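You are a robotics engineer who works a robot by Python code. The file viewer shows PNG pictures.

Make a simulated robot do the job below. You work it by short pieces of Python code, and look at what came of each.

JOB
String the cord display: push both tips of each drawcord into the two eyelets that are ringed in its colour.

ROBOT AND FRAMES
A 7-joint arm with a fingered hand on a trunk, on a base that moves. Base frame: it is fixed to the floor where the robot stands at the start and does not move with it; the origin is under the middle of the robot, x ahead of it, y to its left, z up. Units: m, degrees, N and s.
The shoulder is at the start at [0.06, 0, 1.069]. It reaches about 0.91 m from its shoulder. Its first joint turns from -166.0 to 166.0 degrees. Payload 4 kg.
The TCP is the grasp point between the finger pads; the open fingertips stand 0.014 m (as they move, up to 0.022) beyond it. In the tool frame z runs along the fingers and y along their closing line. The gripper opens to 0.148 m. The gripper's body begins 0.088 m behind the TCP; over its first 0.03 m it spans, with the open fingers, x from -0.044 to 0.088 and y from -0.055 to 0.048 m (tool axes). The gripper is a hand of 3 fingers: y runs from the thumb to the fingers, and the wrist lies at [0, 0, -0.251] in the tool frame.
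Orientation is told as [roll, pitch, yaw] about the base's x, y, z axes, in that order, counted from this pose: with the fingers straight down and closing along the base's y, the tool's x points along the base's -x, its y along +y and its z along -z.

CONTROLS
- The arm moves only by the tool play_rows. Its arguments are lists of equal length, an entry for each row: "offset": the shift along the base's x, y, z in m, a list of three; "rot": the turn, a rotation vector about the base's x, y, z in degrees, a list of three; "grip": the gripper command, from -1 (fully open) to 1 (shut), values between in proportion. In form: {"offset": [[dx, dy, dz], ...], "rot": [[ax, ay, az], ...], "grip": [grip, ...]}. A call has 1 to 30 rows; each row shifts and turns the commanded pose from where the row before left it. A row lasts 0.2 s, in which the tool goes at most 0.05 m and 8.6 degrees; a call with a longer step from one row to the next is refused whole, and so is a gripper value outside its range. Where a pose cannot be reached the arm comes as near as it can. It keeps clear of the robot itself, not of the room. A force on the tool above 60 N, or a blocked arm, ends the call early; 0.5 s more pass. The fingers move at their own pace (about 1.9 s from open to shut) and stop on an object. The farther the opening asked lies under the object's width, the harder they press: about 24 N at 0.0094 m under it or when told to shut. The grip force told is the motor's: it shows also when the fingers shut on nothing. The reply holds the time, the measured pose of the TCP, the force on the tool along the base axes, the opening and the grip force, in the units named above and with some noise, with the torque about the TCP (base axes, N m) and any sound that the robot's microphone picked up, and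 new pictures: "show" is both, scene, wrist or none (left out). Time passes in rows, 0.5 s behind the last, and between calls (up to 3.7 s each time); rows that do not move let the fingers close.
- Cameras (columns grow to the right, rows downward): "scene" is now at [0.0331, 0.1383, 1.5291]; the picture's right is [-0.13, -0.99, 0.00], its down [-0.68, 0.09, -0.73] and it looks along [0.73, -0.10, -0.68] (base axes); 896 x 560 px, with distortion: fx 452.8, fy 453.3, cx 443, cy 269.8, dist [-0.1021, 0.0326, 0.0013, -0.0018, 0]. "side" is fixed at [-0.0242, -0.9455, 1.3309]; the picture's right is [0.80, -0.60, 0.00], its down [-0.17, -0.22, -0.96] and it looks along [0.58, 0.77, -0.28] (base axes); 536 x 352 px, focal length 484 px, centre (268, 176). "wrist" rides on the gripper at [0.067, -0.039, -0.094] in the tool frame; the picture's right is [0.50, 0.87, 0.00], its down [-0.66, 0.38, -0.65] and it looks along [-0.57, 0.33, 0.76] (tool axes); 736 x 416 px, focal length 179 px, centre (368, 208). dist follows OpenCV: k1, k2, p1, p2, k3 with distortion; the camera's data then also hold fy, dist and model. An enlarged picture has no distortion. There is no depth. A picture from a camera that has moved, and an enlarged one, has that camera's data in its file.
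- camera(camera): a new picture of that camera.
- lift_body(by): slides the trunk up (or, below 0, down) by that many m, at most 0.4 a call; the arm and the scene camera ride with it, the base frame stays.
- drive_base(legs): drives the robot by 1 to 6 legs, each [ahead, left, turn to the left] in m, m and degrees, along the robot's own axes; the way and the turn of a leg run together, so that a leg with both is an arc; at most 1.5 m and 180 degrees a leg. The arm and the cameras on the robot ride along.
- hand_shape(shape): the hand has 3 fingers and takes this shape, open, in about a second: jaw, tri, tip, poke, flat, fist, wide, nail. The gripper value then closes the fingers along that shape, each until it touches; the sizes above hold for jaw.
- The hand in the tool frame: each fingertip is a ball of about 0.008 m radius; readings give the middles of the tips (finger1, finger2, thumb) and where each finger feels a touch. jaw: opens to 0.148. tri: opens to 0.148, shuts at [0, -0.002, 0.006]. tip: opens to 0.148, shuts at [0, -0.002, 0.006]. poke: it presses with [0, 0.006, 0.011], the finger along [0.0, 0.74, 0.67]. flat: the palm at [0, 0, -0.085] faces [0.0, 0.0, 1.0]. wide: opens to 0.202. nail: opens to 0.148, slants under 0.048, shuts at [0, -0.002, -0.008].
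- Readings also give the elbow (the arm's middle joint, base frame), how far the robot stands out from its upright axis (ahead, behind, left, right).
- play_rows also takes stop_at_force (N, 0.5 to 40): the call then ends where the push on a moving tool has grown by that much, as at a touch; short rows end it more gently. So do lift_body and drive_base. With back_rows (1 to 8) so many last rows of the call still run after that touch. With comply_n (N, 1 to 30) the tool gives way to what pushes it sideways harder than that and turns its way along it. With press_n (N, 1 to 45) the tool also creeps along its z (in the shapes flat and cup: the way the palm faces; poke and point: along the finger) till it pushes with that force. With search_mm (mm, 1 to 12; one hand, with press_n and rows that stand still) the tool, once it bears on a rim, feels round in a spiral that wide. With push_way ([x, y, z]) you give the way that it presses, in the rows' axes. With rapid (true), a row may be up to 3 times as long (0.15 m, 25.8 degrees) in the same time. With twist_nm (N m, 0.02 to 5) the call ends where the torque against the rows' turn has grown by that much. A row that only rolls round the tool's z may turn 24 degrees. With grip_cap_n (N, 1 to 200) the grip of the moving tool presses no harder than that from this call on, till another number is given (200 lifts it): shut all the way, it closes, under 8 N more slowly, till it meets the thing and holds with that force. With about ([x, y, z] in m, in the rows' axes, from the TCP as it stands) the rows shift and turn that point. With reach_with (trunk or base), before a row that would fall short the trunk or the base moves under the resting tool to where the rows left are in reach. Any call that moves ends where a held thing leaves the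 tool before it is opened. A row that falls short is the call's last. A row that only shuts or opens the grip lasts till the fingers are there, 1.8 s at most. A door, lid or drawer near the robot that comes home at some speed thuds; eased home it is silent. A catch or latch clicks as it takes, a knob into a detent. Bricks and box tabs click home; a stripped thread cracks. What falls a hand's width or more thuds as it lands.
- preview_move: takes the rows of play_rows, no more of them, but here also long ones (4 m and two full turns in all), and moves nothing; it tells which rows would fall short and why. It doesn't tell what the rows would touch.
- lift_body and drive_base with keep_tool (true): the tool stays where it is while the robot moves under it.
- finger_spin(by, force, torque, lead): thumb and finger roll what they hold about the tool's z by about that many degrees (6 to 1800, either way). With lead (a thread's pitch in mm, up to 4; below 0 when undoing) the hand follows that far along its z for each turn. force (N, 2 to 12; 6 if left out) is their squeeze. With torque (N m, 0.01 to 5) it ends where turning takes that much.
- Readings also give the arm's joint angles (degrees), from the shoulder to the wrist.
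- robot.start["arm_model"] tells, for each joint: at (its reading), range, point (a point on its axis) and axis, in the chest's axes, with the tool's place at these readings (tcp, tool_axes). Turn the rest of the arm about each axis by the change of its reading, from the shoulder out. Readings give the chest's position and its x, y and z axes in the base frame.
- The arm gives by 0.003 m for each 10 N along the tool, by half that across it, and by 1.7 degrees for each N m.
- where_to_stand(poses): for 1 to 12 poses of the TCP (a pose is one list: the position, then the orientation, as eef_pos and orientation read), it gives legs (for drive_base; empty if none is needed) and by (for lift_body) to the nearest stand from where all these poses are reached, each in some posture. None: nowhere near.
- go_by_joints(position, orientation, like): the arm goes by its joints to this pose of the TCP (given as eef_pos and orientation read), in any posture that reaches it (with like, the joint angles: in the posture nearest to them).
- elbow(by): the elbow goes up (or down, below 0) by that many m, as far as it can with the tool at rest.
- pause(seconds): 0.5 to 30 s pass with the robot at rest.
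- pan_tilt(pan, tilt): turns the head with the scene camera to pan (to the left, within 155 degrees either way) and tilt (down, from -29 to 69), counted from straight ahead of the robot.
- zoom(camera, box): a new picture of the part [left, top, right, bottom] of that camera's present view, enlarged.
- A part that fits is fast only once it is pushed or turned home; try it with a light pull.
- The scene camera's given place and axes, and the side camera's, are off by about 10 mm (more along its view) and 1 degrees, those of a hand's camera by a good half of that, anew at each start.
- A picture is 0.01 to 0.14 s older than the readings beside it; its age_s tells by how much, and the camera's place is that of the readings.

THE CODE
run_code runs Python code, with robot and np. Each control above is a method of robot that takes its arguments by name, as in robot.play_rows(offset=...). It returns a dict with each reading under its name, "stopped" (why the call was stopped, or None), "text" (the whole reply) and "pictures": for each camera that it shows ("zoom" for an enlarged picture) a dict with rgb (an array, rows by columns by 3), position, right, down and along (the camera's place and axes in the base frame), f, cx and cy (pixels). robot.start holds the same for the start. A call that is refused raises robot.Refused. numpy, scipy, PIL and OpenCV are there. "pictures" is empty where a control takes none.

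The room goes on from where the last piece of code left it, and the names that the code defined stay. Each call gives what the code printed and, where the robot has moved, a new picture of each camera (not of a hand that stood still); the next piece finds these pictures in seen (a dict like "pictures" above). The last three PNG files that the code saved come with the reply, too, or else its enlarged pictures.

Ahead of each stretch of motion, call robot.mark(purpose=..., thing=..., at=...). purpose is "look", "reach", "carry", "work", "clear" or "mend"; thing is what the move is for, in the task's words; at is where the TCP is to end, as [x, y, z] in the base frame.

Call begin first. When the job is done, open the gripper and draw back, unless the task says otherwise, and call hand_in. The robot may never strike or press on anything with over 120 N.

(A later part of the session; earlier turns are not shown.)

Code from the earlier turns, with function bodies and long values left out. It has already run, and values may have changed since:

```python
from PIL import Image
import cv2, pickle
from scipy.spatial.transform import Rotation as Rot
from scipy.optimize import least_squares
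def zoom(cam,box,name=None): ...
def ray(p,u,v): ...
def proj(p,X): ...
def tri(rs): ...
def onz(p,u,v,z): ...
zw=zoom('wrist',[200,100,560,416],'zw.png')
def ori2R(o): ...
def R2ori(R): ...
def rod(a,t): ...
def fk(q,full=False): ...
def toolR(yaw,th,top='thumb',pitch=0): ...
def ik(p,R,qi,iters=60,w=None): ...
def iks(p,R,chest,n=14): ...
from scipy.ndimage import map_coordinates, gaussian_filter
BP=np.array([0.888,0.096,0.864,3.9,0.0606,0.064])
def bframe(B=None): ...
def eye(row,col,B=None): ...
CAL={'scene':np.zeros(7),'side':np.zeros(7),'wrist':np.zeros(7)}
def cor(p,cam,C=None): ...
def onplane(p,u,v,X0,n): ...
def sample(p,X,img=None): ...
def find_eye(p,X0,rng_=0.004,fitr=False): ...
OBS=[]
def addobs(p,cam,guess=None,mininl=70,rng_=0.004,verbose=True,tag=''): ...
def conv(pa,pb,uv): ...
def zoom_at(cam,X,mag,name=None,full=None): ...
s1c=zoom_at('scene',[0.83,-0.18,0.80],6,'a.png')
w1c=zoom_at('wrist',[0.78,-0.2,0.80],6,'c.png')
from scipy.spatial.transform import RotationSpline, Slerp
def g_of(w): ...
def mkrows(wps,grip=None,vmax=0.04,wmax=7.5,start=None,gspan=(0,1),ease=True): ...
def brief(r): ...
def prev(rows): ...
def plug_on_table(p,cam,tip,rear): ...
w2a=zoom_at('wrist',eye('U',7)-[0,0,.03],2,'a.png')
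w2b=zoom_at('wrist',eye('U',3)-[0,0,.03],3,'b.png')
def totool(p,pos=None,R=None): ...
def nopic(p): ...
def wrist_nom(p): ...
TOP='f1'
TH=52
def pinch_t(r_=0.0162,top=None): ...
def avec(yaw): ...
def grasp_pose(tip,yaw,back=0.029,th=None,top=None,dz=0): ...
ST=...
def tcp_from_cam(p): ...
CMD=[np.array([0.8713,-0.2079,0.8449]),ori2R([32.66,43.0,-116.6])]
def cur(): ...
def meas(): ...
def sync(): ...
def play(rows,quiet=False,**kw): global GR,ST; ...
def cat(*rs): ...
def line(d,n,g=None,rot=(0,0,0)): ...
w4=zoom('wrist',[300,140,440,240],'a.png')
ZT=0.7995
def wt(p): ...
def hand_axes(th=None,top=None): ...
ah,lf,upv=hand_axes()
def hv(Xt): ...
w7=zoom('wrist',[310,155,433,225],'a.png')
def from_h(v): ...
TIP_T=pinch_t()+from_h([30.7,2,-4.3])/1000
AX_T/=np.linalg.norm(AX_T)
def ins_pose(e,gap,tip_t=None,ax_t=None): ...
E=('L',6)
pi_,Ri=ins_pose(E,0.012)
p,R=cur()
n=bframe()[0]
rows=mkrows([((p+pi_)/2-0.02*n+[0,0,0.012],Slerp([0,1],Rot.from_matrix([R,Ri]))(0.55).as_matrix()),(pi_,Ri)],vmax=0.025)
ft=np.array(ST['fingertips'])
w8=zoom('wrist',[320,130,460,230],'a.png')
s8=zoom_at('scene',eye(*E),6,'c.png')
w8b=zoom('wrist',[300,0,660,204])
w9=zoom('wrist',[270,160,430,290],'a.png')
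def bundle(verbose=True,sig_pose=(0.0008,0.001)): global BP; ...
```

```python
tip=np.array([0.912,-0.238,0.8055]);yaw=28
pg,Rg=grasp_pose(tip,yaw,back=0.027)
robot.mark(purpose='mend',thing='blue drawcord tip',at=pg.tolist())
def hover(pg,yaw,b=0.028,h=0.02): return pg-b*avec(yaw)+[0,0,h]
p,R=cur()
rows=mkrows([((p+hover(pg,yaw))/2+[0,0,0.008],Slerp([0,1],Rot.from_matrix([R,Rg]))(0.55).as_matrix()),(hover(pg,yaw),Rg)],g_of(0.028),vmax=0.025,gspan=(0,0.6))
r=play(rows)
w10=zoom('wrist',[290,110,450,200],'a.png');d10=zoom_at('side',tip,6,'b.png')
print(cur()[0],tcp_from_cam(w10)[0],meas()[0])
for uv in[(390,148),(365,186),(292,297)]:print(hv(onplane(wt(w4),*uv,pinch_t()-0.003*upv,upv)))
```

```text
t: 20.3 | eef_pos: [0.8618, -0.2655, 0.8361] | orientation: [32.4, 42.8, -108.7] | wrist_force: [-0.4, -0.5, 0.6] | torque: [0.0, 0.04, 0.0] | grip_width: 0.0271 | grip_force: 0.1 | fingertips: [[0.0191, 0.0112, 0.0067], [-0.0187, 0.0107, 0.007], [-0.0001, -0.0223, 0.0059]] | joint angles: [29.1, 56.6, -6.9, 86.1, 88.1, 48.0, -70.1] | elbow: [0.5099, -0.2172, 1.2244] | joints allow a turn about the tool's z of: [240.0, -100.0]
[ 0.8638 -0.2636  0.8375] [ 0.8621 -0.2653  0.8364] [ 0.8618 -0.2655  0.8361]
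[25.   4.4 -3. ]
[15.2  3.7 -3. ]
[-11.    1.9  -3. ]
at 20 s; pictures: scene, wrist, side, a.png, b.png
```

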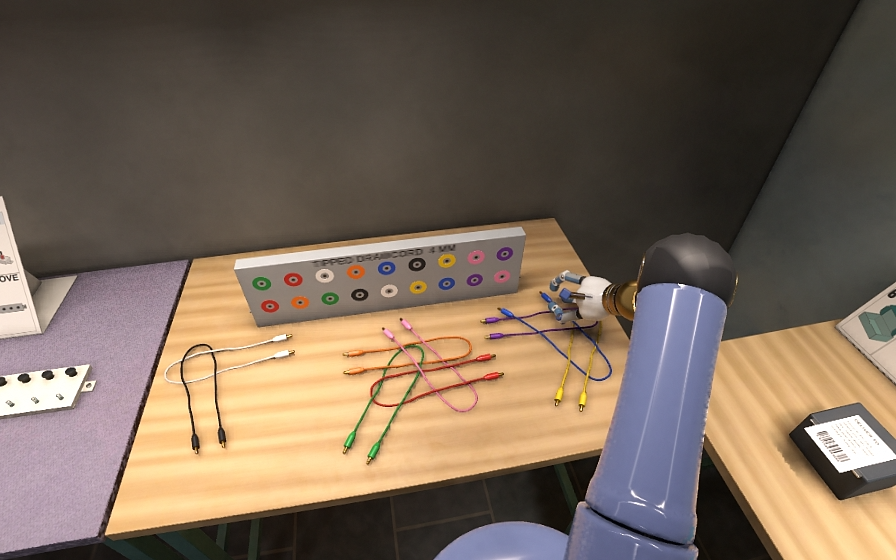

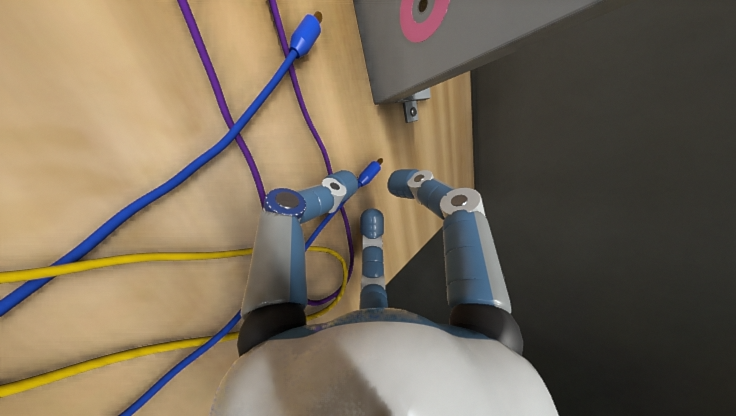

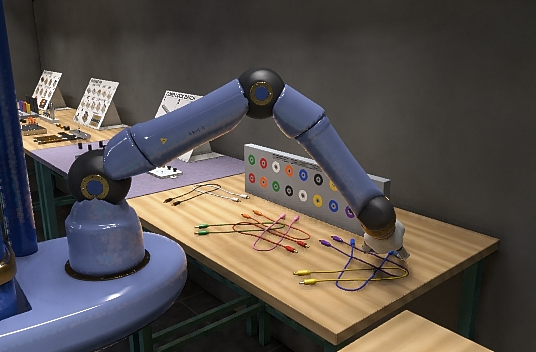

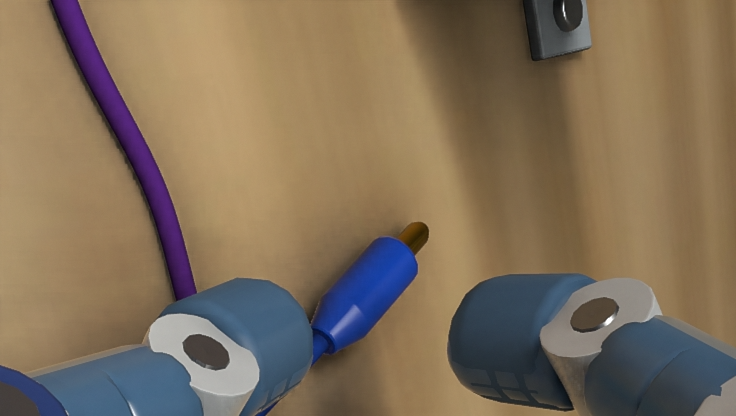

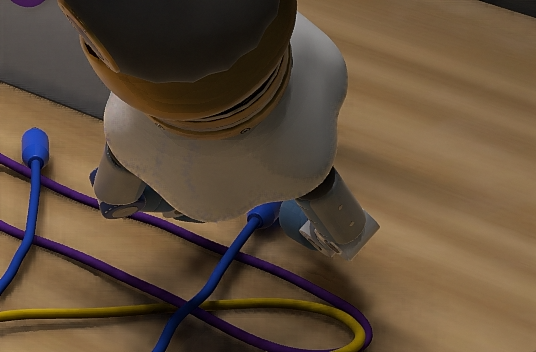

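```python
DIM=np.array([0.012,0.021,0.008,0.006,0.0032,0.0027])  # pin len, cylinder len, taper len, sleeve r, rear r, pin r
CA=np.linspace(0,2*np.pi,40,endpoint=False)
def hulls(p,T,a,D=None):
    D=DIM if D is None else D
    e1=np.cross(a,[0.3,0.5,0.81]);e1/=np.linalg.norm(e1);e2=np.cross(a,e1);C=np.cos(CA)[:,None]*e1+np.sin(CA)[:,None]*e2
    ring=lambda s,r:T-a*s+r*C
    sl=np.vstack([ring(D[0],D[3]),ring(D[0]+D[1],D[3]),ring(D[:3].sum(),D[4])])
    pn=np.vstack([ring(0,D[5]*0.5),ring(0.001,D[5]*0.78),ring(0.003,D[5]),ring(D[0],D[5])])
    out=[]
    for X in(sl,pn):
        uv=proj(p,X);idx=cv2.convexHull(uv.astype(np.float32),returnPoints=False)[:,0];out.append(uv[idx])
    return out
def sdist(H,P):
    E=np.roll(H,-1,0)-H;L=np.linalg.norm(E,axis=1);k=L>1e-6;N=np.stack([E[k,1],-E[k,0]],1)/L[k,None];Hk=H[k]
    N*=np.sign(((Hk-H.mean(0))*N).sum(1))[:,None]
    d=(P[:,None,:]-Hk[None])*N[None];d=d.sum(2);j=d.argmax(1);return d[np.arange(len(P)),j],N[j]
def resamp(H,n):
    Hc=np.vstack([H,H[:1]]);s=np.r_[0,np.cumsum(np.linalg.norm(np.diff(Hc,axis=0),axis=1))];t=np.linspace(0,s[-1],n,endpoint=False)
    return np.stack([np.interp(t,s,Hc[:,k]) for k in(0,1)],1)
def edges(p,T,a,w_mm,D=None,occ=None):
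    Hs=hulls(p,T,a,D);ppm=p['f']/((T-p['position'])@p['along'])/1000;w=max(w_mm*ppm,3.5)
    if '_im' not in p:p['_im']=gaussian_filter(p['rgb'].astype(float),(0.7,0.7,0))
    im=p['_im'];out=[];rear=proj(p,T-a*(DIM[:3].sum()+0.001))[0]
    for k,(H,n) in enumerate(zip(Hs,(110,56))):
        P=resamp(H,n);N=sdist(H,P)[1];ok=sdist(Hs[1-k],P)[0]>0.5*ppm
        if k==0:ok&=np.linalg.norm(P-rear,axis=1)>2.8*ppm
        if occ is not None:ok&=~occ(P)
        P,N=P[ok],N[ok]
        if not len(P):out.append(P);continue
        t=np.arange(-w,w+0.01,0.5);Q=P[:,None]+N[:,None]*t[None,:,None]
        I=np.stack([map_coordinates(im[...,c],[Q[...,1]-0.5,Q[...,0]-0.5],order=1,cval=np.nan) for c in range(3)],-1)
        Lg=np.log(I+12);F=np.concatenate([(Lg-Lg.mean(-1,keepdims=True))*1.6,Lg.mean(-1,keepdims=True)],-1)
        g=np.linalg.norm(F[:,3:]-F[:,:-3],axis=-1);tt=(t[3:]+t[:-3])/2;ok=~np.isnan(g).any(1);g=np.nan_to_num(g)
        j=(g*np.exp(-0.5*(tt/(0.9*w))**2)).argmax(1);m=g[np.arange(len(g)),j];ok&=(m>0.05)&(j>0)&(j<len(tt)-1)
        gg=np.clip(g-0.6*m[:,None],0,None)*(np.abs(np.arange(len(tt))[None]-j[:,None])<4);d=(gg*tt).sum(1)/(gg.sum(1)+1e-9)
        out.append((P+N*d[:,None])[ok])
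    return out,ppm
def fit_plug(ps,T,a,prior=None,fitdim=False,ws=(2.5,1.5,0.8,0.5),occ=None):
    T=np.array(T,float);a=np.array(a,float)/np.linalg.norm(a);D=DIM.copy()
    for w in ws:
        Es=[edges(p,T,a,w,D,occ) for p in ps];e1=np.cross(a,[0.1,0.2,0.97]);e1/=np.linalg.norm(e1);e2=np.cross(a,e1)
        def un(x):
            b=a+x[3]*e1/30+x[4]*e2/30;return T+x[:3]/1000,b/np.linalg.norm(b),(D+x[5:]/1000 if fitdim else D)
        def res(x,raw=False):
            T2,a2,D2=un(x);o=[]
            for p,(E,ppm) in zip(ps,Es):
                for H,P in zip(hulls(p,T2,a2,D2),E):
                    if len(P):o.append(sdist(H,P)[0]/ppm)
            o=np.concatenate(o)
            if raw:return o
            c=max(0.12,w*0.2);o=np.sign(o)*c*np.sqrt(np.log1p((o/c)**2))/0.35
            return np.r_[o,prior(T2,a2) if prior else [],x*0.02]
        s=least_squares(res,np.zeros(11 if fitdim else 5),diff_step=None,jac='3-point',x_scale=1.0,max_nfev=12);o=res(s.x,True);T,a,D=un(s.x)
    return dict(T=T,a=a,D=D,n=len(o),inl=int((np.abs(o)<0.2).sum()),E=Es)
def overlay(p,fit,name,k=0,crop=True):
    S=2;im=cv2.resize(p['rgb'],None,fx=S,fy=S,interpolation=cv2.INTER_CUBIC);Hs=hulls(p,fit['T'],fit['a'],fit['D'])
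    for H in Hs:cv2.polylines(im,[((H*S-0.5)*16).astype(np.int32)],True,(0,255,255),1,cv2.LINE_AA,4)
    for P in fit['E'][k][0]:
        for u,v in P:cv2.circle(im,(int(u*S),int(v*S)),1,(255,255,255),-1)
    if crop:
        c=np.vstack(Hs).mean(0)*S;l=int(np.clip(c[0]-300,0,im.shape[1]-600));t=int(np.clip(c[1]-240,0,im.shape[0]-480));im=im[t:t+480,l:l+600]
    if name:Image.fromarray(im).save(name)
    return im
def ontable(T,a): return [(T[2]-a[2]*0.022-ZT-0.006)/0.0003,a[2]/0.02]
def yawof(a): return float(np.degrees(np.arctan2(a[1],a[0])))
# sizes from clean side-on views
for p_,cam,tp,rr_ in[(s1c,'scene',(173,272),(284,260)),(s1c,'scene',(197,365),(311,355)),(s1c,'scene',(266,474),(153,499)),(w2b,'wrist',(167,252),(22,66))]:
    pc=cor(p_,cam);A,B,y_,L=plug_on_table(p_,cam,tp,rr_);f=fit_plug([pc],A,A-B,prior=ontable,fitdim=True);print(f['T'],yawof(f['a']),f['D']*1000,f['n'],f['inl'])
overlay(pc,f,'b.png')
pc=cor(w10,'wrist');A,B,y_,L=plug_on_table(w10,'wrist',(423,224),(322,342));f=fit_plug([pc],A,A-B,prior=ontable);print(f['T'],yawof(f['a']),f['n'],f['inl']);_=overlay(pc,f,'a.png')
```

```text
[ 0.84   -0.0869  0.8055] 93.27133251935808 [12.0117 19.4475  8.373   5.8753  3.2101  1.907 ] 138 114
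[ 0.797  -0.0872  0.8055] 88.43579531012821 [12.0295 19.7992  7.2749  6.8452  4.7859  2.198 ] 138 103
[ 0.7489 -0.1004  0.8055] -82.5630605893797 [11.5792 20.0593  7.3334  5.7663  3.3409  2.4894] 137 116
[ 0.7088 -0.1115  0.8055] -81.59103719696988 [11.4842 19.4429  7.7722  5.6142  3.173   0.8782] 147 140
[ 0.9123 -0.2407  0.8052] 22.98211987772479 85 51
at 20 s; pictures: b.png, a.png
```

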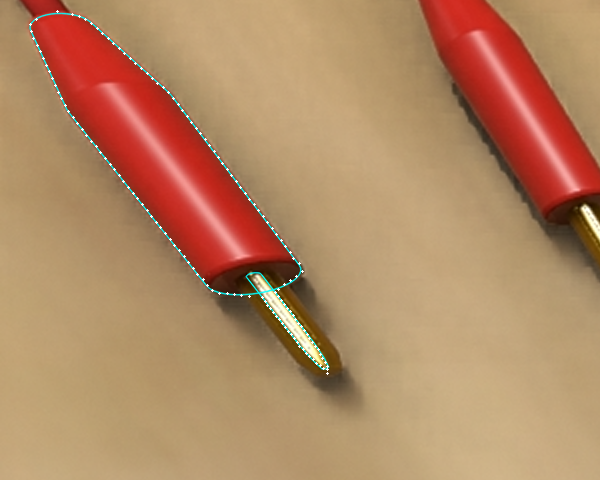

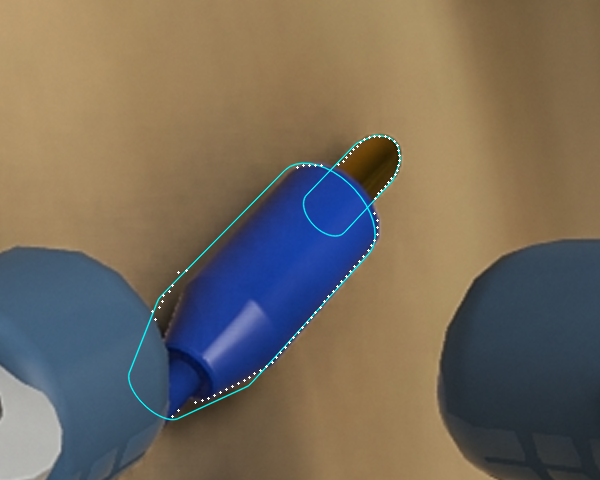

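```python
DIM=np.array([0.0117,0.0196,0.0077,0.00565,0.0032,0.00245])
COL='blue'
def feat(I,lw):
    Lg=np.log(I+10);m=Lg.mean(-1,keepdims=True);return np.concatenate([Lg-m,m*lw],-1)
def samp(im,Q): return np.stack([map_coordinates(im[...,c],[Q[...,1]-0.5,Q[...,0]-0.5],order=1,cval=np.nan) for c in range(3)],-1)
HUE={'blue':(25,45,150),'purple':(85,30,130),'red':(165,30,28),'orange':(215,100,25),'yellow':(205,170,15),'green':(30,120,40),'pink':(215,105,150),'white':(215,205,195),'black':(32,30,30)}
def edges(p,T,a,w_mm,D=None,occ=None):
    Hs=hulls(p,T,a,D);ppm=p['f']/((T-p['position'])@p['along'])/1000;w=max(w_mm*ppm,4)
    if '_im' not in p:p['_im']=gaussian_filter(p['rgb'].astype(float),(0.6,0.6,0))
    im=p['_im'];out=[];rear=proj(p,T-a*(DIM[:3].sum()+0.001))[0];occ=p.get('occ')
    for k,(H,n) in enumerate(zip(Hs,(120,60))):
        P=resamp(H,n);N=sdist(H,P)[1];ok=sdist(Hs[1-k],P)[0]>0.6*ppm
        if k==0:ok&=np.linalg.norm(P-rear,axis=1)>2.8*ppm
        if occ is not None:ok&=~occ(P)
        P,N=P[ok],N[ok]
        if len(P)<3:out.append(P[:0]);continue
        lw=0.15 if k else {'white':0.35,'black':0.7}.get(COL,0.1)
        t=np.arange(-w,w+0.01,0.5);Q=P[:,None]+N[:,None]*t[None,:,None];F=feat(samp(im,Q),lw)
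        ref=feat(np.array((85,55,10.) if k else HUE[COL],float),lw)
        dd=np.linalg.norm(F[:,:4]-ref,axis=-1).ravel();Fi=F[:,:4].reshape(-1,4);good=dd<np.nanpercentile(dd,60)
        if good.sum()>3 and np.nanmedian(dd[good])<0.5:ref=np.median(Fi[good],0)
        fo=F[:,-3:].mean(1);dv=fo-ref;L=np.linalg.norm(dv,axis=1)
        s=np.clip(((F-ref)*dv[:,None]).sum(-1)/(L[:,None]**2+1e-9),0,1);ok=~np.isnan(s).any(1)&(L>0.18);s=np.nan_to_num(s)
        j=np.cumsum(0.5-s,1).argmax(1);ok&=(j>1)&(j<len(t)-3);j=np.clip(j,0,len(t)-2);ii=np.arange(len(j))
        d=t[j]+0.5*np.clip((0.5-s[ii,j])/(s[ii,j+1]-s[ii,j]+1e-9),0,1)
        out.append((P+N*d[:,None])[ok])
    return out,ppm
def fingerchain(ft):
    ch=[]
    for f,u in zip(ft,([0.866,0.5,0],[-0.866,0.5,0],[0,-1,0])):
        u=np.array(u,float);f=np.array(f);r_=f@u;ph=np.radians(41+(0.028-r_)*900);Z=np.array([0,0,1.])
        dip=f+0.021*(u*np.sin(ph)-Z*np.cos(ph));pip=u*(0.045+0.35*(r_-0.008))-Z*0.04
        ch.append(np.vstack([np.linspace(f,dip,6),np.linspace(dip,pip,8),np.linspace(pip,u*0.04-Z*0.085,8)]))
    return ch
def wocc(p,ft=None,rad=0.0095):
    q=wt(p);ch=fingerchain(ST['fingertips'] if ft is None else ft);X=np.vstack([ch[0],ch[2]]);uv=proj(q,X);rp=rad*q['f']/((X-q['position'])@q['along'])
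    return lambda P:(np.linalg.norm(P[:,None]-uv[None],axis=2)<rp[None]).any(1)
def wworld(p,pose=None):
    pos,R=cur() if pose is None else pose;q=wt(p)
    q.update(position=pos+R@q['position'],right=R@q['right'],down=R@q['down'],along=R@q['along']);q['occ']=wocc(p);return q
def ontable(T,a): return [(T[2]-a[2]*0.022-ZT-0.0057)/0.0003,a[2]/0.02]
ims=[]
for p_,cam,tp,rr_,COL in[(s1c,'scene',(173,272),(284,260),'purple'),(s1c,'scene',(197,365),(311,355),'purple'),(s1c,'scene',(266,474),(153,499),'red'),(w2b,'wrist',(167,252),(22,66),'red')]:
    pc=cor(p_,cam);A,B,y_,L=plug_on_table(p_,cam,tp,rr_);f=fit_plug([pc],A,A-B,prior=ontable,fitdim=True);print(f['T'],yawof(f['a']),f['D']*1000,f['n'],f['inl'])
overlay(pc,f,'b.png');COL='blue'
pc=cor(w10,'wrist');pc['occ']=wocc(w10);A,B,y_,L=plug_on_table(w10,'wrist',(423,224),(322,342));f=fit_plug([pc],A,A-B,prior=ontable);print(f['T'],yawof(f['a']),f['n'],f['inl']);_=overlay(pc,f,'a.png')
f=fit_plug([pc],A,A-B,prior=lambda T,a:[a[2]/0.02]);print(f['T'],yawof(f['a']),f['n'],f['inl'])
```

```text
[ 0.8408 -0.087   0.8052] 93.38586978178044 [12.3245 19.3733  7.5086  5.4293  3.0093  2.5926] 144 116
[ 0.7978 -0.0873  0.8052] 91.37727649700751 [12.302  19.2623  8.2255  5.4466  2.7582  2.6011] 144 114
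[ 0.749  -0.1005  0.8051] -83.68822042069934 [11.5104 19.4087  7.8548  5.477   3.3109  2.551 ] 142 131
[ 0.709  -0.1122  0.8052] -81.41434365482827 [13.0312 18.8066  7.7581  5.5653  3.1395  2.4166] 143 137
[ 0.9133 -0.2407  0.8046] 23.30516894718235 109 64
[ 0.9206 -0.2412  0.7977] 25.090602328579454 125 125
at 20 s; pictures: b.png, a.png
```

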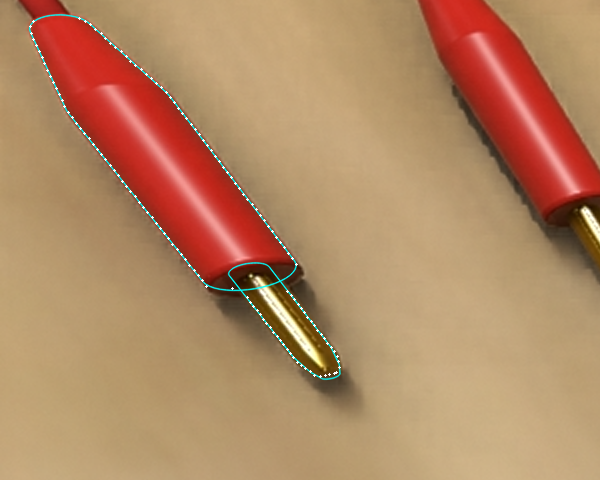

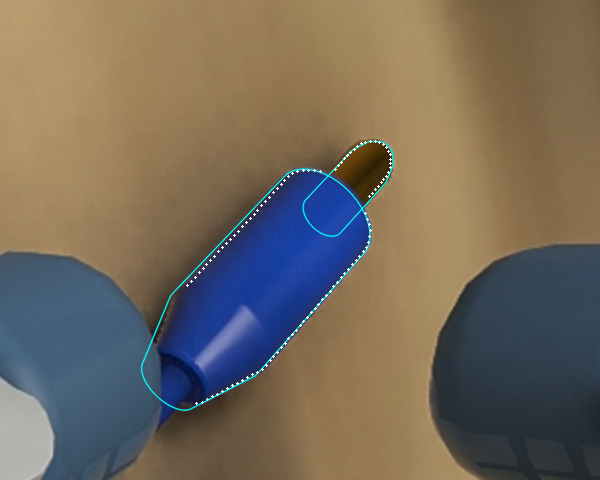

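```python
DIM=np.array([0.012,0.0195,0.0078,0.00555,0.0031,0.00252])
ft4=[[0.0175,0.0101,0.006],[-0.017,0.0107,0.006],[-0.0004,-0.0197,0.0046]];ft6=[[0.0035,0.0006,0.0003],[-0.0072,0.0068,0.0039],[-0.0001,-0.0116,0.0041]]
q=wt(w4);q['occ']=wocc(w4,ft4)
f=fit_plug([q],pinch_t()+from_h([27,2,-6])/1000,from_h([1,0.03,0]),prior=lambda T,a:[a@upv/0.02]);print(hv(f['T']),hv(f['T']-f['a']*0.03),f['n'],f['inl'],[hv(np.array(x)) for x in ft4]);i1=overlay(q,f,None)
q=wt(w7);q['occ']=wocc(w7,ft6,0.008)
f=fit_plug([q],pinch_t()+from_h([30.7,2,-4.3])/1000,from_h([39.7,3.6,-0.5]),ws=(1.5,1,0.6,0.5));print(hv(f['T']),hv(f['T']-f['a']*0.03),f['n'],f['inl'],[hv(np.array(x)) for x in ft6]);i2=overlay(q,f,None)
Image.fromarray(np.hstack([i1,i2])).save('a.png')
pc=cor(w10,'wrist');pc['occ']=wocc(w10);f=fit_plug([pc],A,A-B,prior=lambda T,a:[a[2]/0.02]);print(f['T'],yawof(f['a']),f['n'],f['inl'])
print(proj(wt(zw),np.array(robot.start['fingertips'])))
st=zoom_at('scene',cur()[0]+[0.005,0,0],6,'b.png');wq=zoom('wrist',[375,150,445,215],'c.png')
```

```text
[ 33.4  -3.  -13.8] [  3.5  -5.5 -13.6] 107 96 [array([17.6,  0. , 22.2]), array([ -0.6, -17.8,  -1.1]), array([-2.2, 16.9, -0.9])]
[33.1 -0.2 -7.3] [ 3.4 -4.3 -7.5] 62 59 [array([ 2.7,  1.2, 12.4]), array([ 1.7, -9.5,  5.3]), array([ 0. , 10. ,  2.8])]
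[ 0.9192 -0.2409  0.7994] 24.795094561407986 124 108
[[520.244   54.5271]
 [358.1117 211.6014]
 [201.8002  58.5282]]
at 20 s; pictures: a.png, b.png, c.png
```

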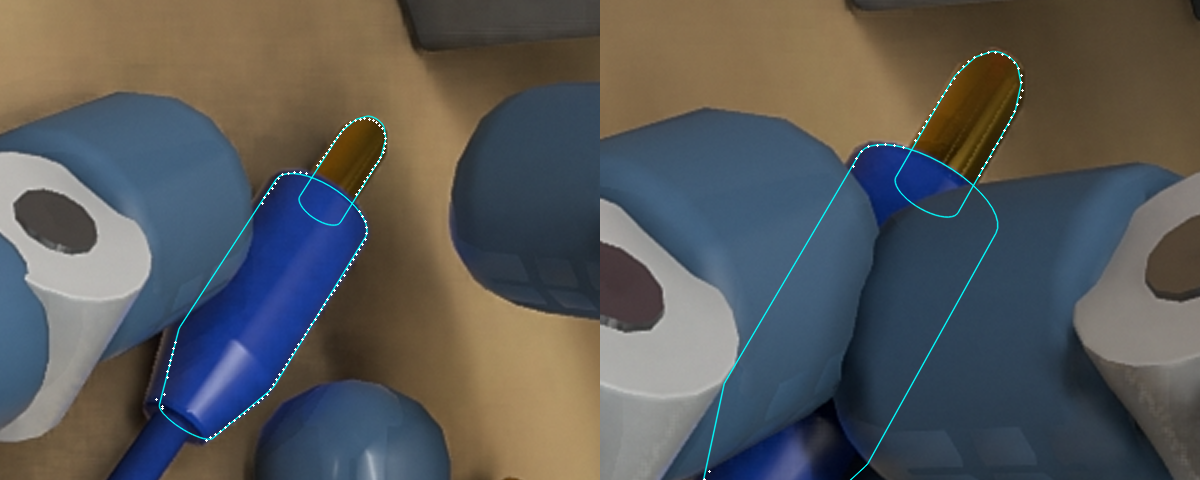

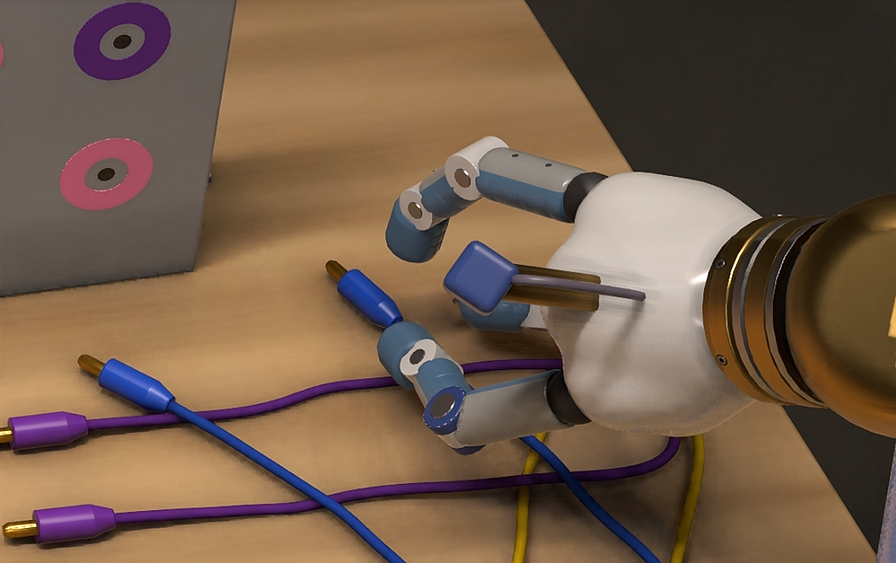

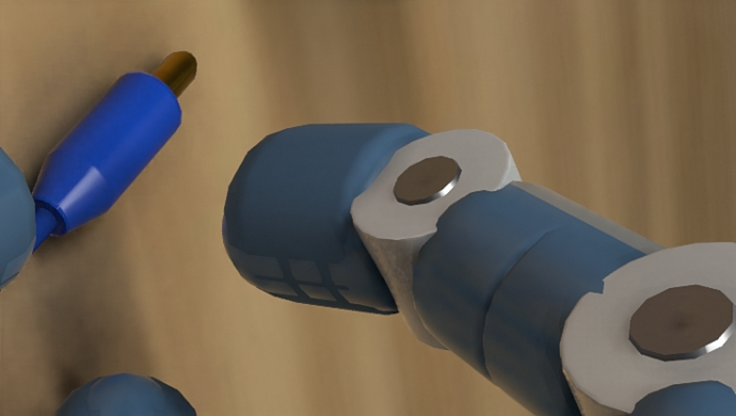

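```python
ws=cor(w10,'wrist');sc=cor(st,'scene');pw,Rw=tcp_from_cam(w10)
wk=zoom('wrist',[250,140,500,280],'a.png');wk_=cor(wk,'wrist')
for nm,a_,b_ in[('thumb DIP',(206,351),(418,356)),('f1 DIP',(594,315),(415,210)),('pin',(423,224),(330,263)),('rear',(322,342),(391,321))]:
    X,e=tri([ray(ws,*a_),ray(sc,*b_)]);print(nm,X,np.round(e,4),'tool',Rw.T@(X-pw))
for nm,a_,b_ in[('thumb PIP',(287,201),(443,408)),('f1 PIP',(458,201),(462,178)),('pin0',(319,13),(80,357))]:
    X,e=tri([ray(cor(seen['wrist'],'wrist'),*a_),ray(sc,*b_)]);print(nm,X,np.round(e,4),'tool',Rw.T@(X-pw))
ws['occ']=wocc(w10)
f=fit_plug([ws,sc],A,A-B,fitdim=True);print(f['T'],f['a'],f['D']*1000,f['n'],f['inl'])
f=fit_plug([sc],A,A-B,prior=lambda T,a:[(T[2]-0.802)/0.0002,a[2]/0.01],fitdim=True);print(f['T'],f['a'],f['D']*1000,f['n'],f['inl'])
f=fit_plug([ws],A,A-B,prior=lambda T,a:[(T[2]-0.802)/0.0002,a[2]/0.01],fitdim=True);print(f['T'],f['a'],f['D']*1000,f['n'],f['inl'])
p4,R4=tcp_from_cam(w4);print(p4,p4+np.array(ft4)@R4.T)
```

```text
thumb DIP [ 0.8389 -0.2463  0.8298] [0.0001 0.0001] tool [ 0.0032 -0.0302 -0.0049]
f1 DIP [ 0.8792 -0.2521  0.8644] [0.0003 0.0003] tool [ 0.0322  0.0144 -0.0005]
pin [ 0.9168 -0.2402  0.8012] [0. 0.] tool [0.0062 0.008  0.069 ]
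rear [ 0.8914 -0.2591  0.7912] [0.0009 0.0009] tool [-0.0197 -0.0016  0.0505]
thumb PIP [ 0.8065 -0.2441  0.8378] [0.0004 0.0004] tool [ 0.0026 -0.0505 -0.0314]
f1 PIP [ 0.8634 -0.2594  0.8939] [0.0005 0.0005] tool [ 0.0436  0.0198 -0.0324]
pin0 [ 0.8807 -0.1331  0.7993] [0.0004 0.0004] tool [ 0.0705 -0.0836  0.0852]
[ 0.9214 -0.2413  0.7966] [ 0.9088  0.4153 -0.0398] [11.7786 19.7046  8.0769  5.5802  3.1371  2.4502] 257 218
[ 0.9157 -0.2392  0.802 ] [ 0.8932  0.4497 -0.0003] [11.1934 18.9593  7.607   5.4428  2.9445  2.5218] 132 128
[ 0.9158 -0.2408  0.802 ] [ 0.9028  0.43   -0.0003] [11.033  18.4651  7.8822  5.4994  3.146   2.3468] 127 126
[ 0.8815 -0.2031  0.8195] [[ 0.8976 -0.1971  0.8317]
 [ 0.8867 -0.2201  0.8084]
 [ 0.8732 -0.1882  0.8086]]
at 20 s; pictures: a.png
```

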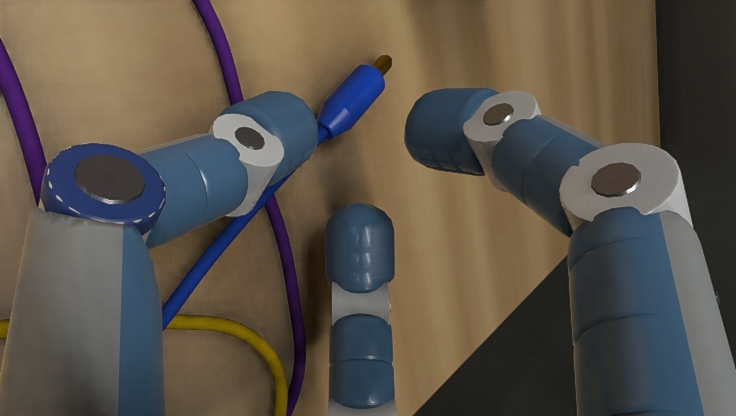

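```python
CMD[0]=np.array([0.8622,-0.2652,0.8365])
tip=np.array([0.9158,-0.2405,0.802]);yaw=25;pg,Rg=grasp_pose(tip,yaw,back=0.027)
rows=cat(mkrows([(pg+[0,0,0.012]-0.008*avec(yaw),Rg),(pg+[0,0,0.003],Rg)],vmax=0.005),line([0,0,-0.009],9,g_of(0.024)))
r=play(rows,stop_at_force=4);print(pg)
def fts(): print([hv(np.array(f)).tolist() for f in ST['fingertips']],'touch',[hv(np.array(f)).tolist() if isinstance(f,(list,tuple)) else None for f in ST.get('touch',[])])
fts()
w11=zoom('wrist',[310,155,433,225],'a.png');s11=zoom_at('scene',tip,6,'b.png');d11=zoom_at('side',tip,6,'c.png')
print(tcp_from_cam(w11)[0])
```

```text
t: 23.7 | eef_pos: [0.8932, -0.252, 0.8207] | orientation: [32.3, 43.1, -111.6] | wrist_force: [0.2, -0.3, 3.4] | torque: [0.05, 0.0, 0.0] | grip_width: 0.0235 | grip_force: 0.1 | fingertips: [[0.0168, 0.0095, 0.0063], [-0.0166, 0.01, 0.0058], [-0.0003, -0.0199, 0.005]] | touch: [-, -, [-0.0044, -0.0201, 0.0151]] | joint angles: [26.7, 59.9, -5.3, 82.2, 91.2, 43.3, -68.4] | elbow: [0.5244, -0.2076, 1.2071] | joints allow a turn about the tool's z of: [240.0, -100.0] | stopped in row 14: the force on the tool changed by as much as was asked; the commanded pose now lies on the row's line, as far along as the tool got
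cmd [ 0.8931 -0.2503  0.8196]
[ 0.8917 -0.2517  0.8175]
[[17.3, 0.2, 21.3], [-0.8, -17.0, -1.0], [-1.9, 17.1, -1.2]] touch [None, None, [3.8, 15.2, -10.3]]
[ 0.893  -0.2503  0.8192]
at 24 s; pictures: scene, wrist, side, a.png, b.png, c.png
```

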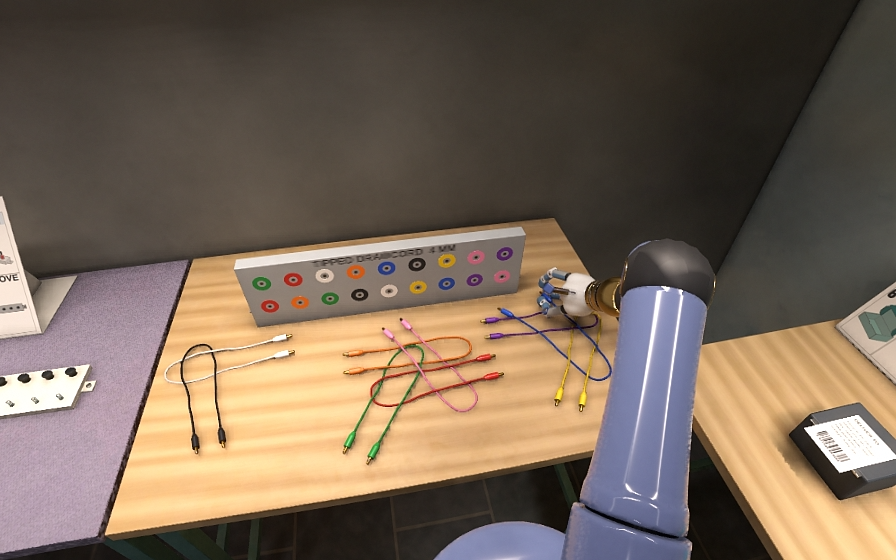

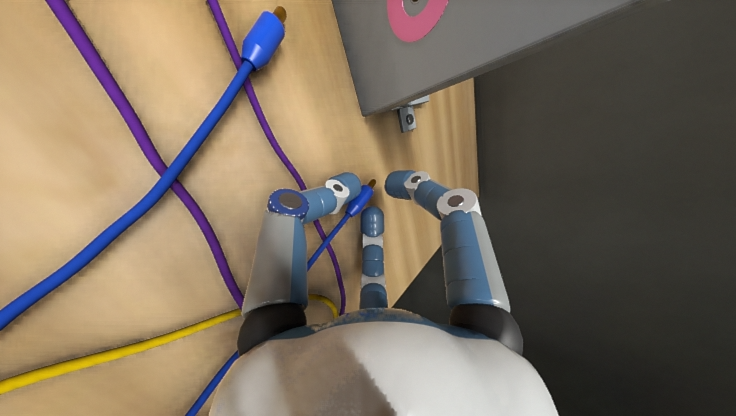

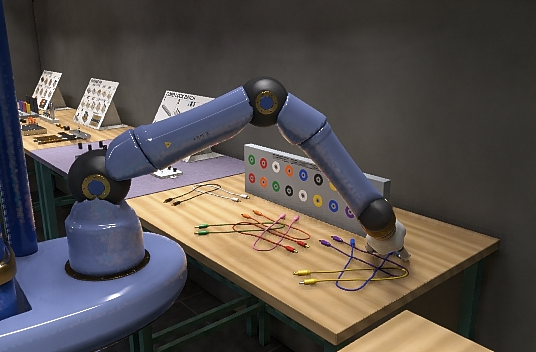

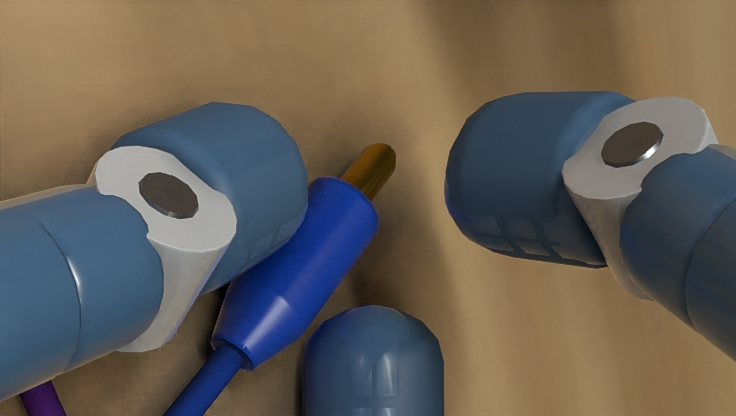

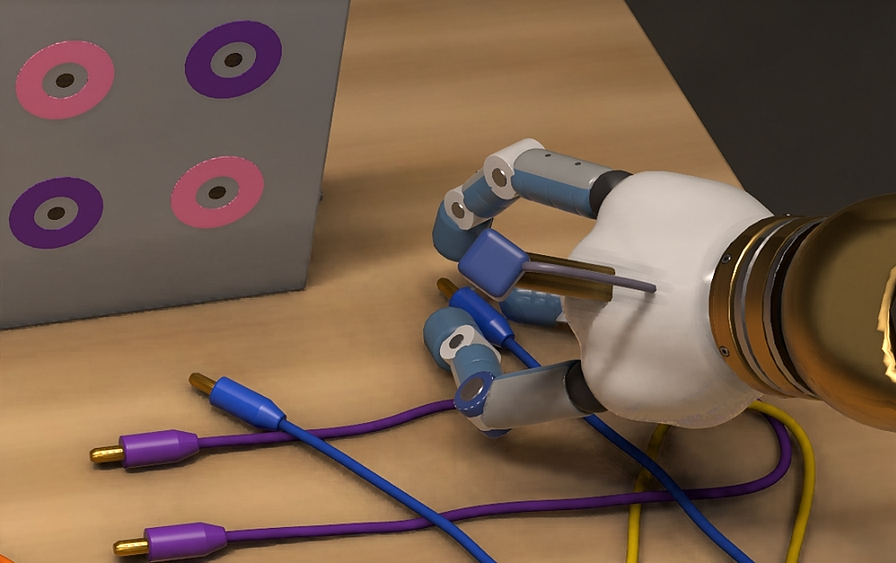

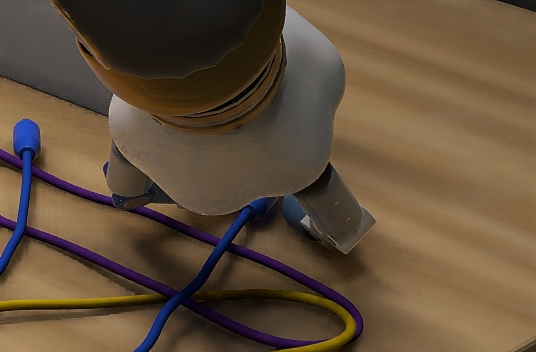

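```python
OBS_T=[o for o in OBS if o.get('tag')=='tips'];OBS[:]=[o for o in OBS if o.get('tag')!='tips']
CAL_old={k:v.copy() for k,v in CAL.items()};BP_old=BP.copy()
bundle(verbose=False)
def fit_hand(p,upz=None,init=(27,0,-5),ax=(1,0,0),prior=None,**kw):
    q=wt(p);q['occ']=wocc(p,rad=kw.pop('rad',0.009))
    if upz is not None:prior=lambda T,a:[((T-a*0.025-pinch_t())@upv-upz)/0.00003,a@upv/0.005]
    f=fit_plug([q],pinch_t()+from_h(init)/1000,from_h(ax),prior=prior,**kw);f['q']=q
    print('tip',hv(f['T']),'at 27',hv(f['T']-f['a']*0.027),'yaw %.1f pitch %.1f'%(np.degrees(np.arcsin(f['a']@lf)),np.degrees(np.arcsin(f['a']@upv))),f['n'],f['inl'],(f['D']*1000).round(2) if kw.get('fitdim') else '');return f
f=fit_hand(w11,-0.005,init=(24,1,-5),fitdim=True);overlay(f['q'],f,'a.png')
print(proj(wt(w11),np.array(ST['fingertips'])))
CAL_new={k:v.copy() for k,v in CAL.items()};CAL.update(CAL_old)
f=fit_hand(w11,-0.005,init=(24,1,-5),fitdim=True);print(proj(wt(w11),np.array(ST['fingertips'])));CAL.update(CAL_new)
```

```text
board [0.9074 0.1004 0.8533 3.4655 0.062  0.065 ] sd [0.0026 0.0012 0.0042 0.1253 0.0002 0.0002] rms 0.27971268984808717
scene [-0.003   0.0013 -0.0021  0.0144 -0.001  -0.0019  0.    ] sd [0.0023 0.0027 0.005  0.0021 0.002  0.0016 0.001 ]
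side [ 0.0058  0.0087  0.0022 -0.0034 -0.001   0.0014 -0.    ] sd [0.0047 0.0053 0.0049 0.0026 0.003  0.0027 0.001 ]
wrist [-0.0039  0.0003 -0.0071  0.0034 -0.0065  0.0061  0.0005] sd [0.0016 0.0016 0.0043 0.0014 0.0015 0.0012 0.001 ]
tip [23.2  2.5 -5. ] at 27 [-3.8  2.  -5. ] yaw 1.2 pitch -0.0 103 97 [10.73 18.14 12.37  5.28  1.06  2.39]
[[526.2336 195.1173]
 [385.7605 375.8703]
 [239.3265 204.0985]]
tip [23.4  1.  -5. ] at 27 [-3.6  0.4 -5. ] yaw 1.3 pitch 0.0 113 107 [10.76 18.26  7.81  5.3   2.57  2.4 ]
[[519.2489 186.7138]
 [379.2847 368.9401]
 [231.518  195.4705]]
at 24 s; pictures: a.png
```

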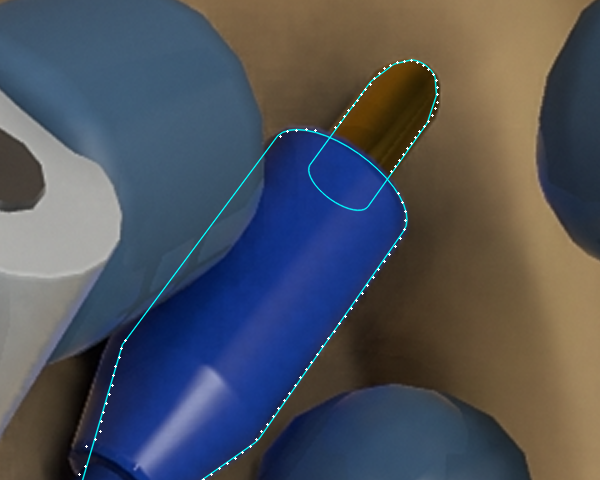

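```python
def bundle(verbose=False,sig_pose=(0.0008,0.001)):
    global BP
    cams=['scene','side','wrist']
    pri={'scene':[.008,.008,.015,.015,.015,.015,.001],'side':[.008,.008,.015,.015,.015,.015,.001],'wrist':[.004,.004,.007,.009,.009,.009,.001]}
    def res(x,rep=False):
        B=x[:6];C={c:x[6+7*i:13+7*i] for i,c in enumerate(cams)};out=[C[c]/pri[c] for c in cams]+[[(B[2]-0.0578-0.798)/0.0007]]
        for o in OBS:
            pc=cor(o['p'],o['cam'],C)
            X=np.array([eye(*e,B) for e in o['e']]) if 'e' in o else o['X']
            dist=np.linalg.norm(X-pc['position'],axis=1)
            if 'e' in o:
                k=o['k'];sh=x[27+3*k:30+3*k];X=X-sh;out.append(sh/(sig_pose[0]+sig_pose[1]*dist.mean()))
            e=(proj(pc,X)-o['uv'])/pc['f']*dist[:,None]
            s=o.get('s',0.00012+0.0002*dist.mean());out.append((e/s).ravel())
            if rep:print(o['cam'],len(X),'res mm',(np.abs(e).max()*1e3).round(2),(sh*1e3).round(1) if 'e' in o else (e*1e3).round(1).tolist())
        return np.concatenate(out)
    keys={}
    for o in OBS:
        if 'e' in o:o['k']=keys.setdefault((o['cam'],)+tuple(np.round(o['p']['position'],3)),len(keys))
    x0=np.r_[BP,np.concatenate([CAL[c] for c in cams]),np.zeros(3*len(keys))]
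    s=least_squares(res,x0,x_scale='jac',loss='soft_l1',f_scale=2,max_nfev=15);BP=s.x[:6]
    for i,c in enumerate(cams):CAL[c]=s.x[6+7*i:13+7*i]
    sd=np.sqrt(np.diag(np.linalg.inv(s.jac.T@s.jac)))
    print('board',BP,'sd',sd[:6],'rms',np.sqrt(np.mean(s.fun**2)))
    for i,c in enumerate(cams):print(c,CAL[c],'sd',sd[6+7*i:13+7*i])
    if verbose:res(s.x,True)
U2=np.array([-0.866,0.5,0])
OBS.append(dict(cam='wrist',p=nopic(wrist_nom(w11)),X=np.array([[0.0167,0.0096,0.0063],0.0193*U2+[0,0,0.0058],[0,-0.0199,0.005]]),uv=np.array([(508,170),(373,366),(243,176.)]),s=np.array([[1,.0008],[.0002,.0008],[1,.001]]),tag='tips'))
OBS.append(dict(cam='wrist',p=nopic(wrist_nom(wk)),X=np.array([0.049*U2+[0,0,-0.035]]),uv=np.array([(361.5,400.)]),s=np.array([[.0002,1]]),tag='tips'))
ZT=0.798;bundle(True)
f=fit_hand(w11,-0.005,init=(24,1,-5),fitdim=True)
```

```text
board [0.9069 0.0997 0.8554 3.4371 0.062  0.065 ] sd [0.0011 0.0011 0.0007 0.1169 0.0001 0.0002] rms 0.3511449655096732
scene [-0.0029  0.0003 -0.0037  0.0146 -0.0004 -0.0015 -0.    ] sd [0.0022 0.0022 0.0027 0.0021 0.0019 0.0015 0.001 ]
side [ 0.0051  0.0076  0.0011 -0.0031 -0.0005  0.0012 -0.    ] sd [0.0045 0.0044 0.0047 0.0026 0.0029 0.0027 0.001 ]
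wrist [-0.0025  0.0017 -0.0084  0.0032 -0.0071  0.0063 -0.0003] sd [0.0003 0.0006 0.0012 0.0012 0.0013 0.0012 0.0009]
scene 12 res mm 0.1 [0.1 0.3 0.1]
scene 12 res mm 0.09 [0.1 0.3 0.1]
side 18 res mm 0.16 [ 0.1 -0.1 -0.2]
wrist 14 res mm 0.16 [-0.3 -1.6  0.3]
scene 10 res mm 0.07 [ 0.  -0.   0.1]
scene 11 res mm 0.09 [ 0.  -0.   0.1]
wrist 16 res mm 0.23 [ 0.3 -2.4  0.3]
wrist 3 res mm 0.09 [0.1 1.4 0.5]
wrist 2 res mm 0.09 [-0.9 -0.2 -0.7]
wrist 3 res mm 0.06 [0.1 1.5 0.5]
scene 4 res mm 0.11 [ 0.  -0.   0.1]
scene 10 res mm 0.07 [ 0.2 -0.4 -0. ]
wrist 5 res mm 0.12 [ 0.9  0.1 -0.9]
wrist 3 res mm 1.89 [[0.7, 1.9], [0.0, -0.2], [-1.5, 1.9]]
wrist 1 res mm 5.68 [[0.2, 5.7]]
tip [23.7  0.4 -5. ] at 27 [-3.3 -0.3 -5. ] yaw 1.3 pitch 0.0 114 109 [10.88 18.61  7.79  5.35  2.59  2.43]
at 24 s; pictures: none, as the robot has not moved
```

```python
a=avec(yaw)
rows=cat(line(-0.002*a+[0,0,-0.001],1,g_of(0.017)),line([0,0,-0.0008],1,g_of(0.017)),line([0,0,0],1,1.0))
r=play(rows,grip_cap_n=3.5);fts()
w12=zoom('wrist',[310,155,433,225],'a.png')
```

```text
t: 24.9 | eef_pos: [0.8912, -0.2505, 0.8185] | orientation: [32.3, 43.1, -111.6] | wrist_force: [-0.8, 0.0, 0.6] | torque: [0.03, 0.01, -0.02] | grip_width: 0.0176 | grip_force: 2.6 | fingertips: [[0.0107, 0.0062, 0.0043], [-0.0108, 0.0073, 0.0046], [0.0, -0.0144, 0.0049]] | touch: [-, [-0.0096, 0.0008, 0.0063], [-0.0039, -0.012, 0.0089]] | joint angles: [26.9, 59.9, -5.2, 82.6, 91.5, 43.4, -69.1] | elbow: [0.5238, -0.2079, 1.2073] | joints allow a turn about the tool's z of: [240.0, -100.0]
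[[11.4, -0.0, 17.1], [0.5, -11.7, 2.6], [-0.2, 12.5, 1.3]] touch [None, [0.5, -5.5, -0.2], [1.7, 8.4, -2.9]]
at 25 s; pictures: scene, wrist, side, a.png
```

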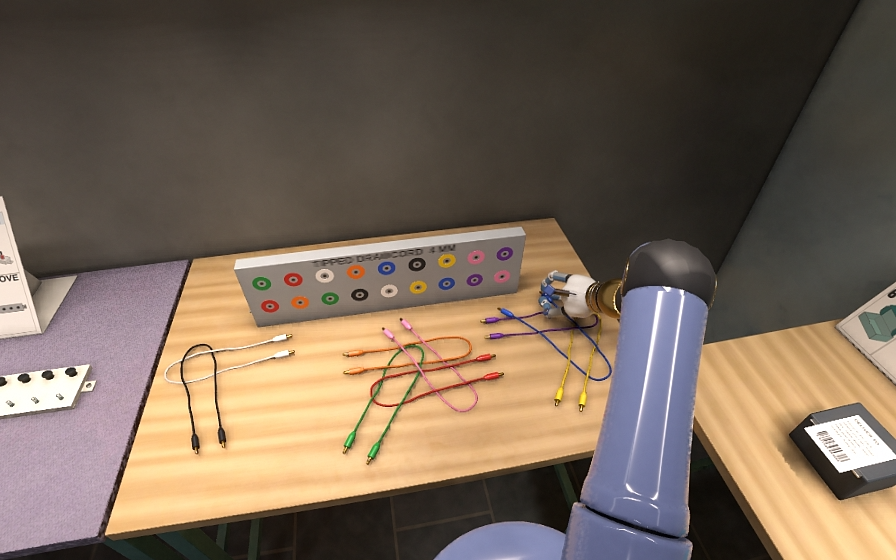

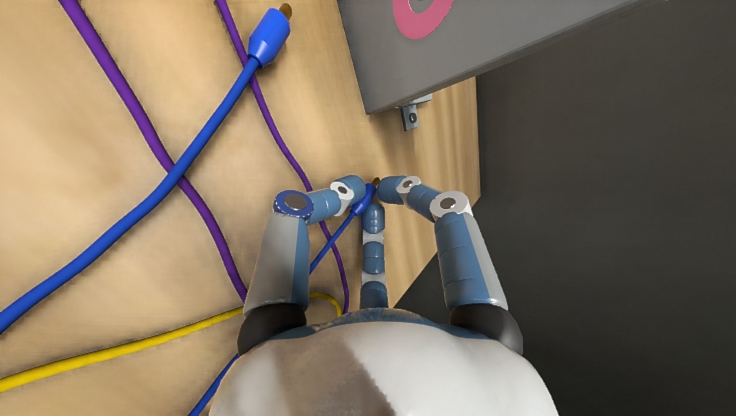

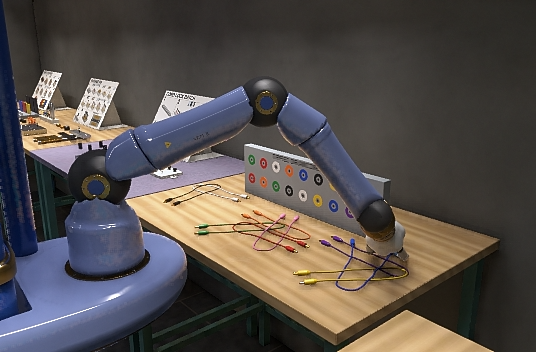

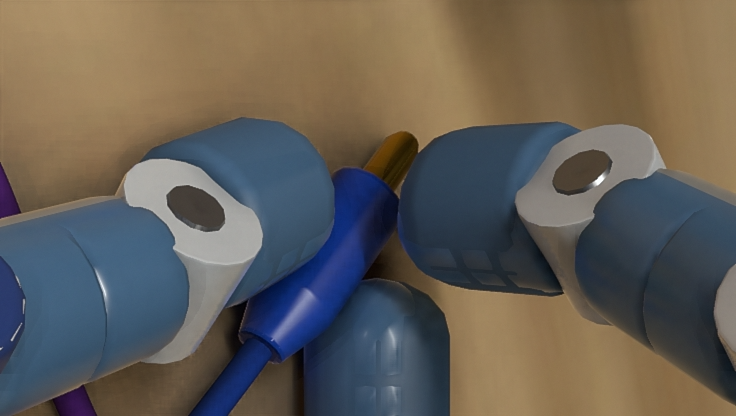

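```python
r=play(line([0,0,-0.0022],2));fts()
robot.mark(purpose='carry',thing='blue drawcord tip',at=(eye('L',6)-0.02*bframe()[0]).tolist())
p,R=cur()
r=play(mkrows([(p+[0,0,0.012],R),(p+[-0.02,0.004,0.04],R)],vmax=0.014));fts()
w13=zoom('wrist',[310,155,433,225],'a.png')
```

```text
t: 25.6 | eef_pos: [0.8906, -0.2508, 0.8175] | orientation: [32.4, 43.0, -111.5] | wrist_force: [0.0, 0.2, 4.5] | torque: [0.06, 0.01, 0.02] | grip_width: 0.0152 | grip_force: 3.7 | fingertips: [[0.0099, 0.0057, 0.0039], [-0.0107, 0.0082, 0.0047], [0.0002, -0.0129, 0.0048]] | touch: [-, [-0.0084, 0.0017, 0.0062], [-0.004, -0.0118, 0.0112]] | joint angles: [27.0, 60.2, -5.1, 82.4, 91.5, 43.4, -69.1] | elbow: [0.522, -0.2099, 1.2044] | joints allow a turn about the tool's z of: [240.0, -100.0]
[[10.5, 0.0, 16.6], [0.9, -12.5, 3.0], [0.3, 11.3, 2.1]] touch [None, [1.3, -5.7, 1.1], [3.5, 8.2, -4.3]]
t: 27.0 | eef_pos: [0.8723, -0.2462, 0.8561] | orientation: [32.6, 43.0, -111.6] | wrist_force: [0.1, -0.5, 0.0] | torque: [-0.01, 0.0, 0.03] | grip_width: 0.0147 | grip_force: 3.1 | fingertips: [[0.0088, 0.0046, 0.0027], [-0.0109, 0.0069, 0.0054], [0.0, -0.0137, 0.0053]] | touch: [-, [-0.0098, 0.0008, 0.006], [-0.0045, -0.0092, 0.0064]] | joint angles: [27.2, 52.8, -5.3, 89.9, 91.1, 43.5, -69.5] | elbow: [0.5028, -0.2043, 1.2453] | joints allow a turn about the tool's z of: [240.0, -100.0]
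[[8.7, 0.4, 16.1], [1.0, -11.4, 1.9], [0.4, 11.9, 1.3]] touch [None, [0.2, -5.6, -0.1], [0.2, 5.7, -0.7]]
at 27 s; pictures: scene, wrist, side, a.png
```

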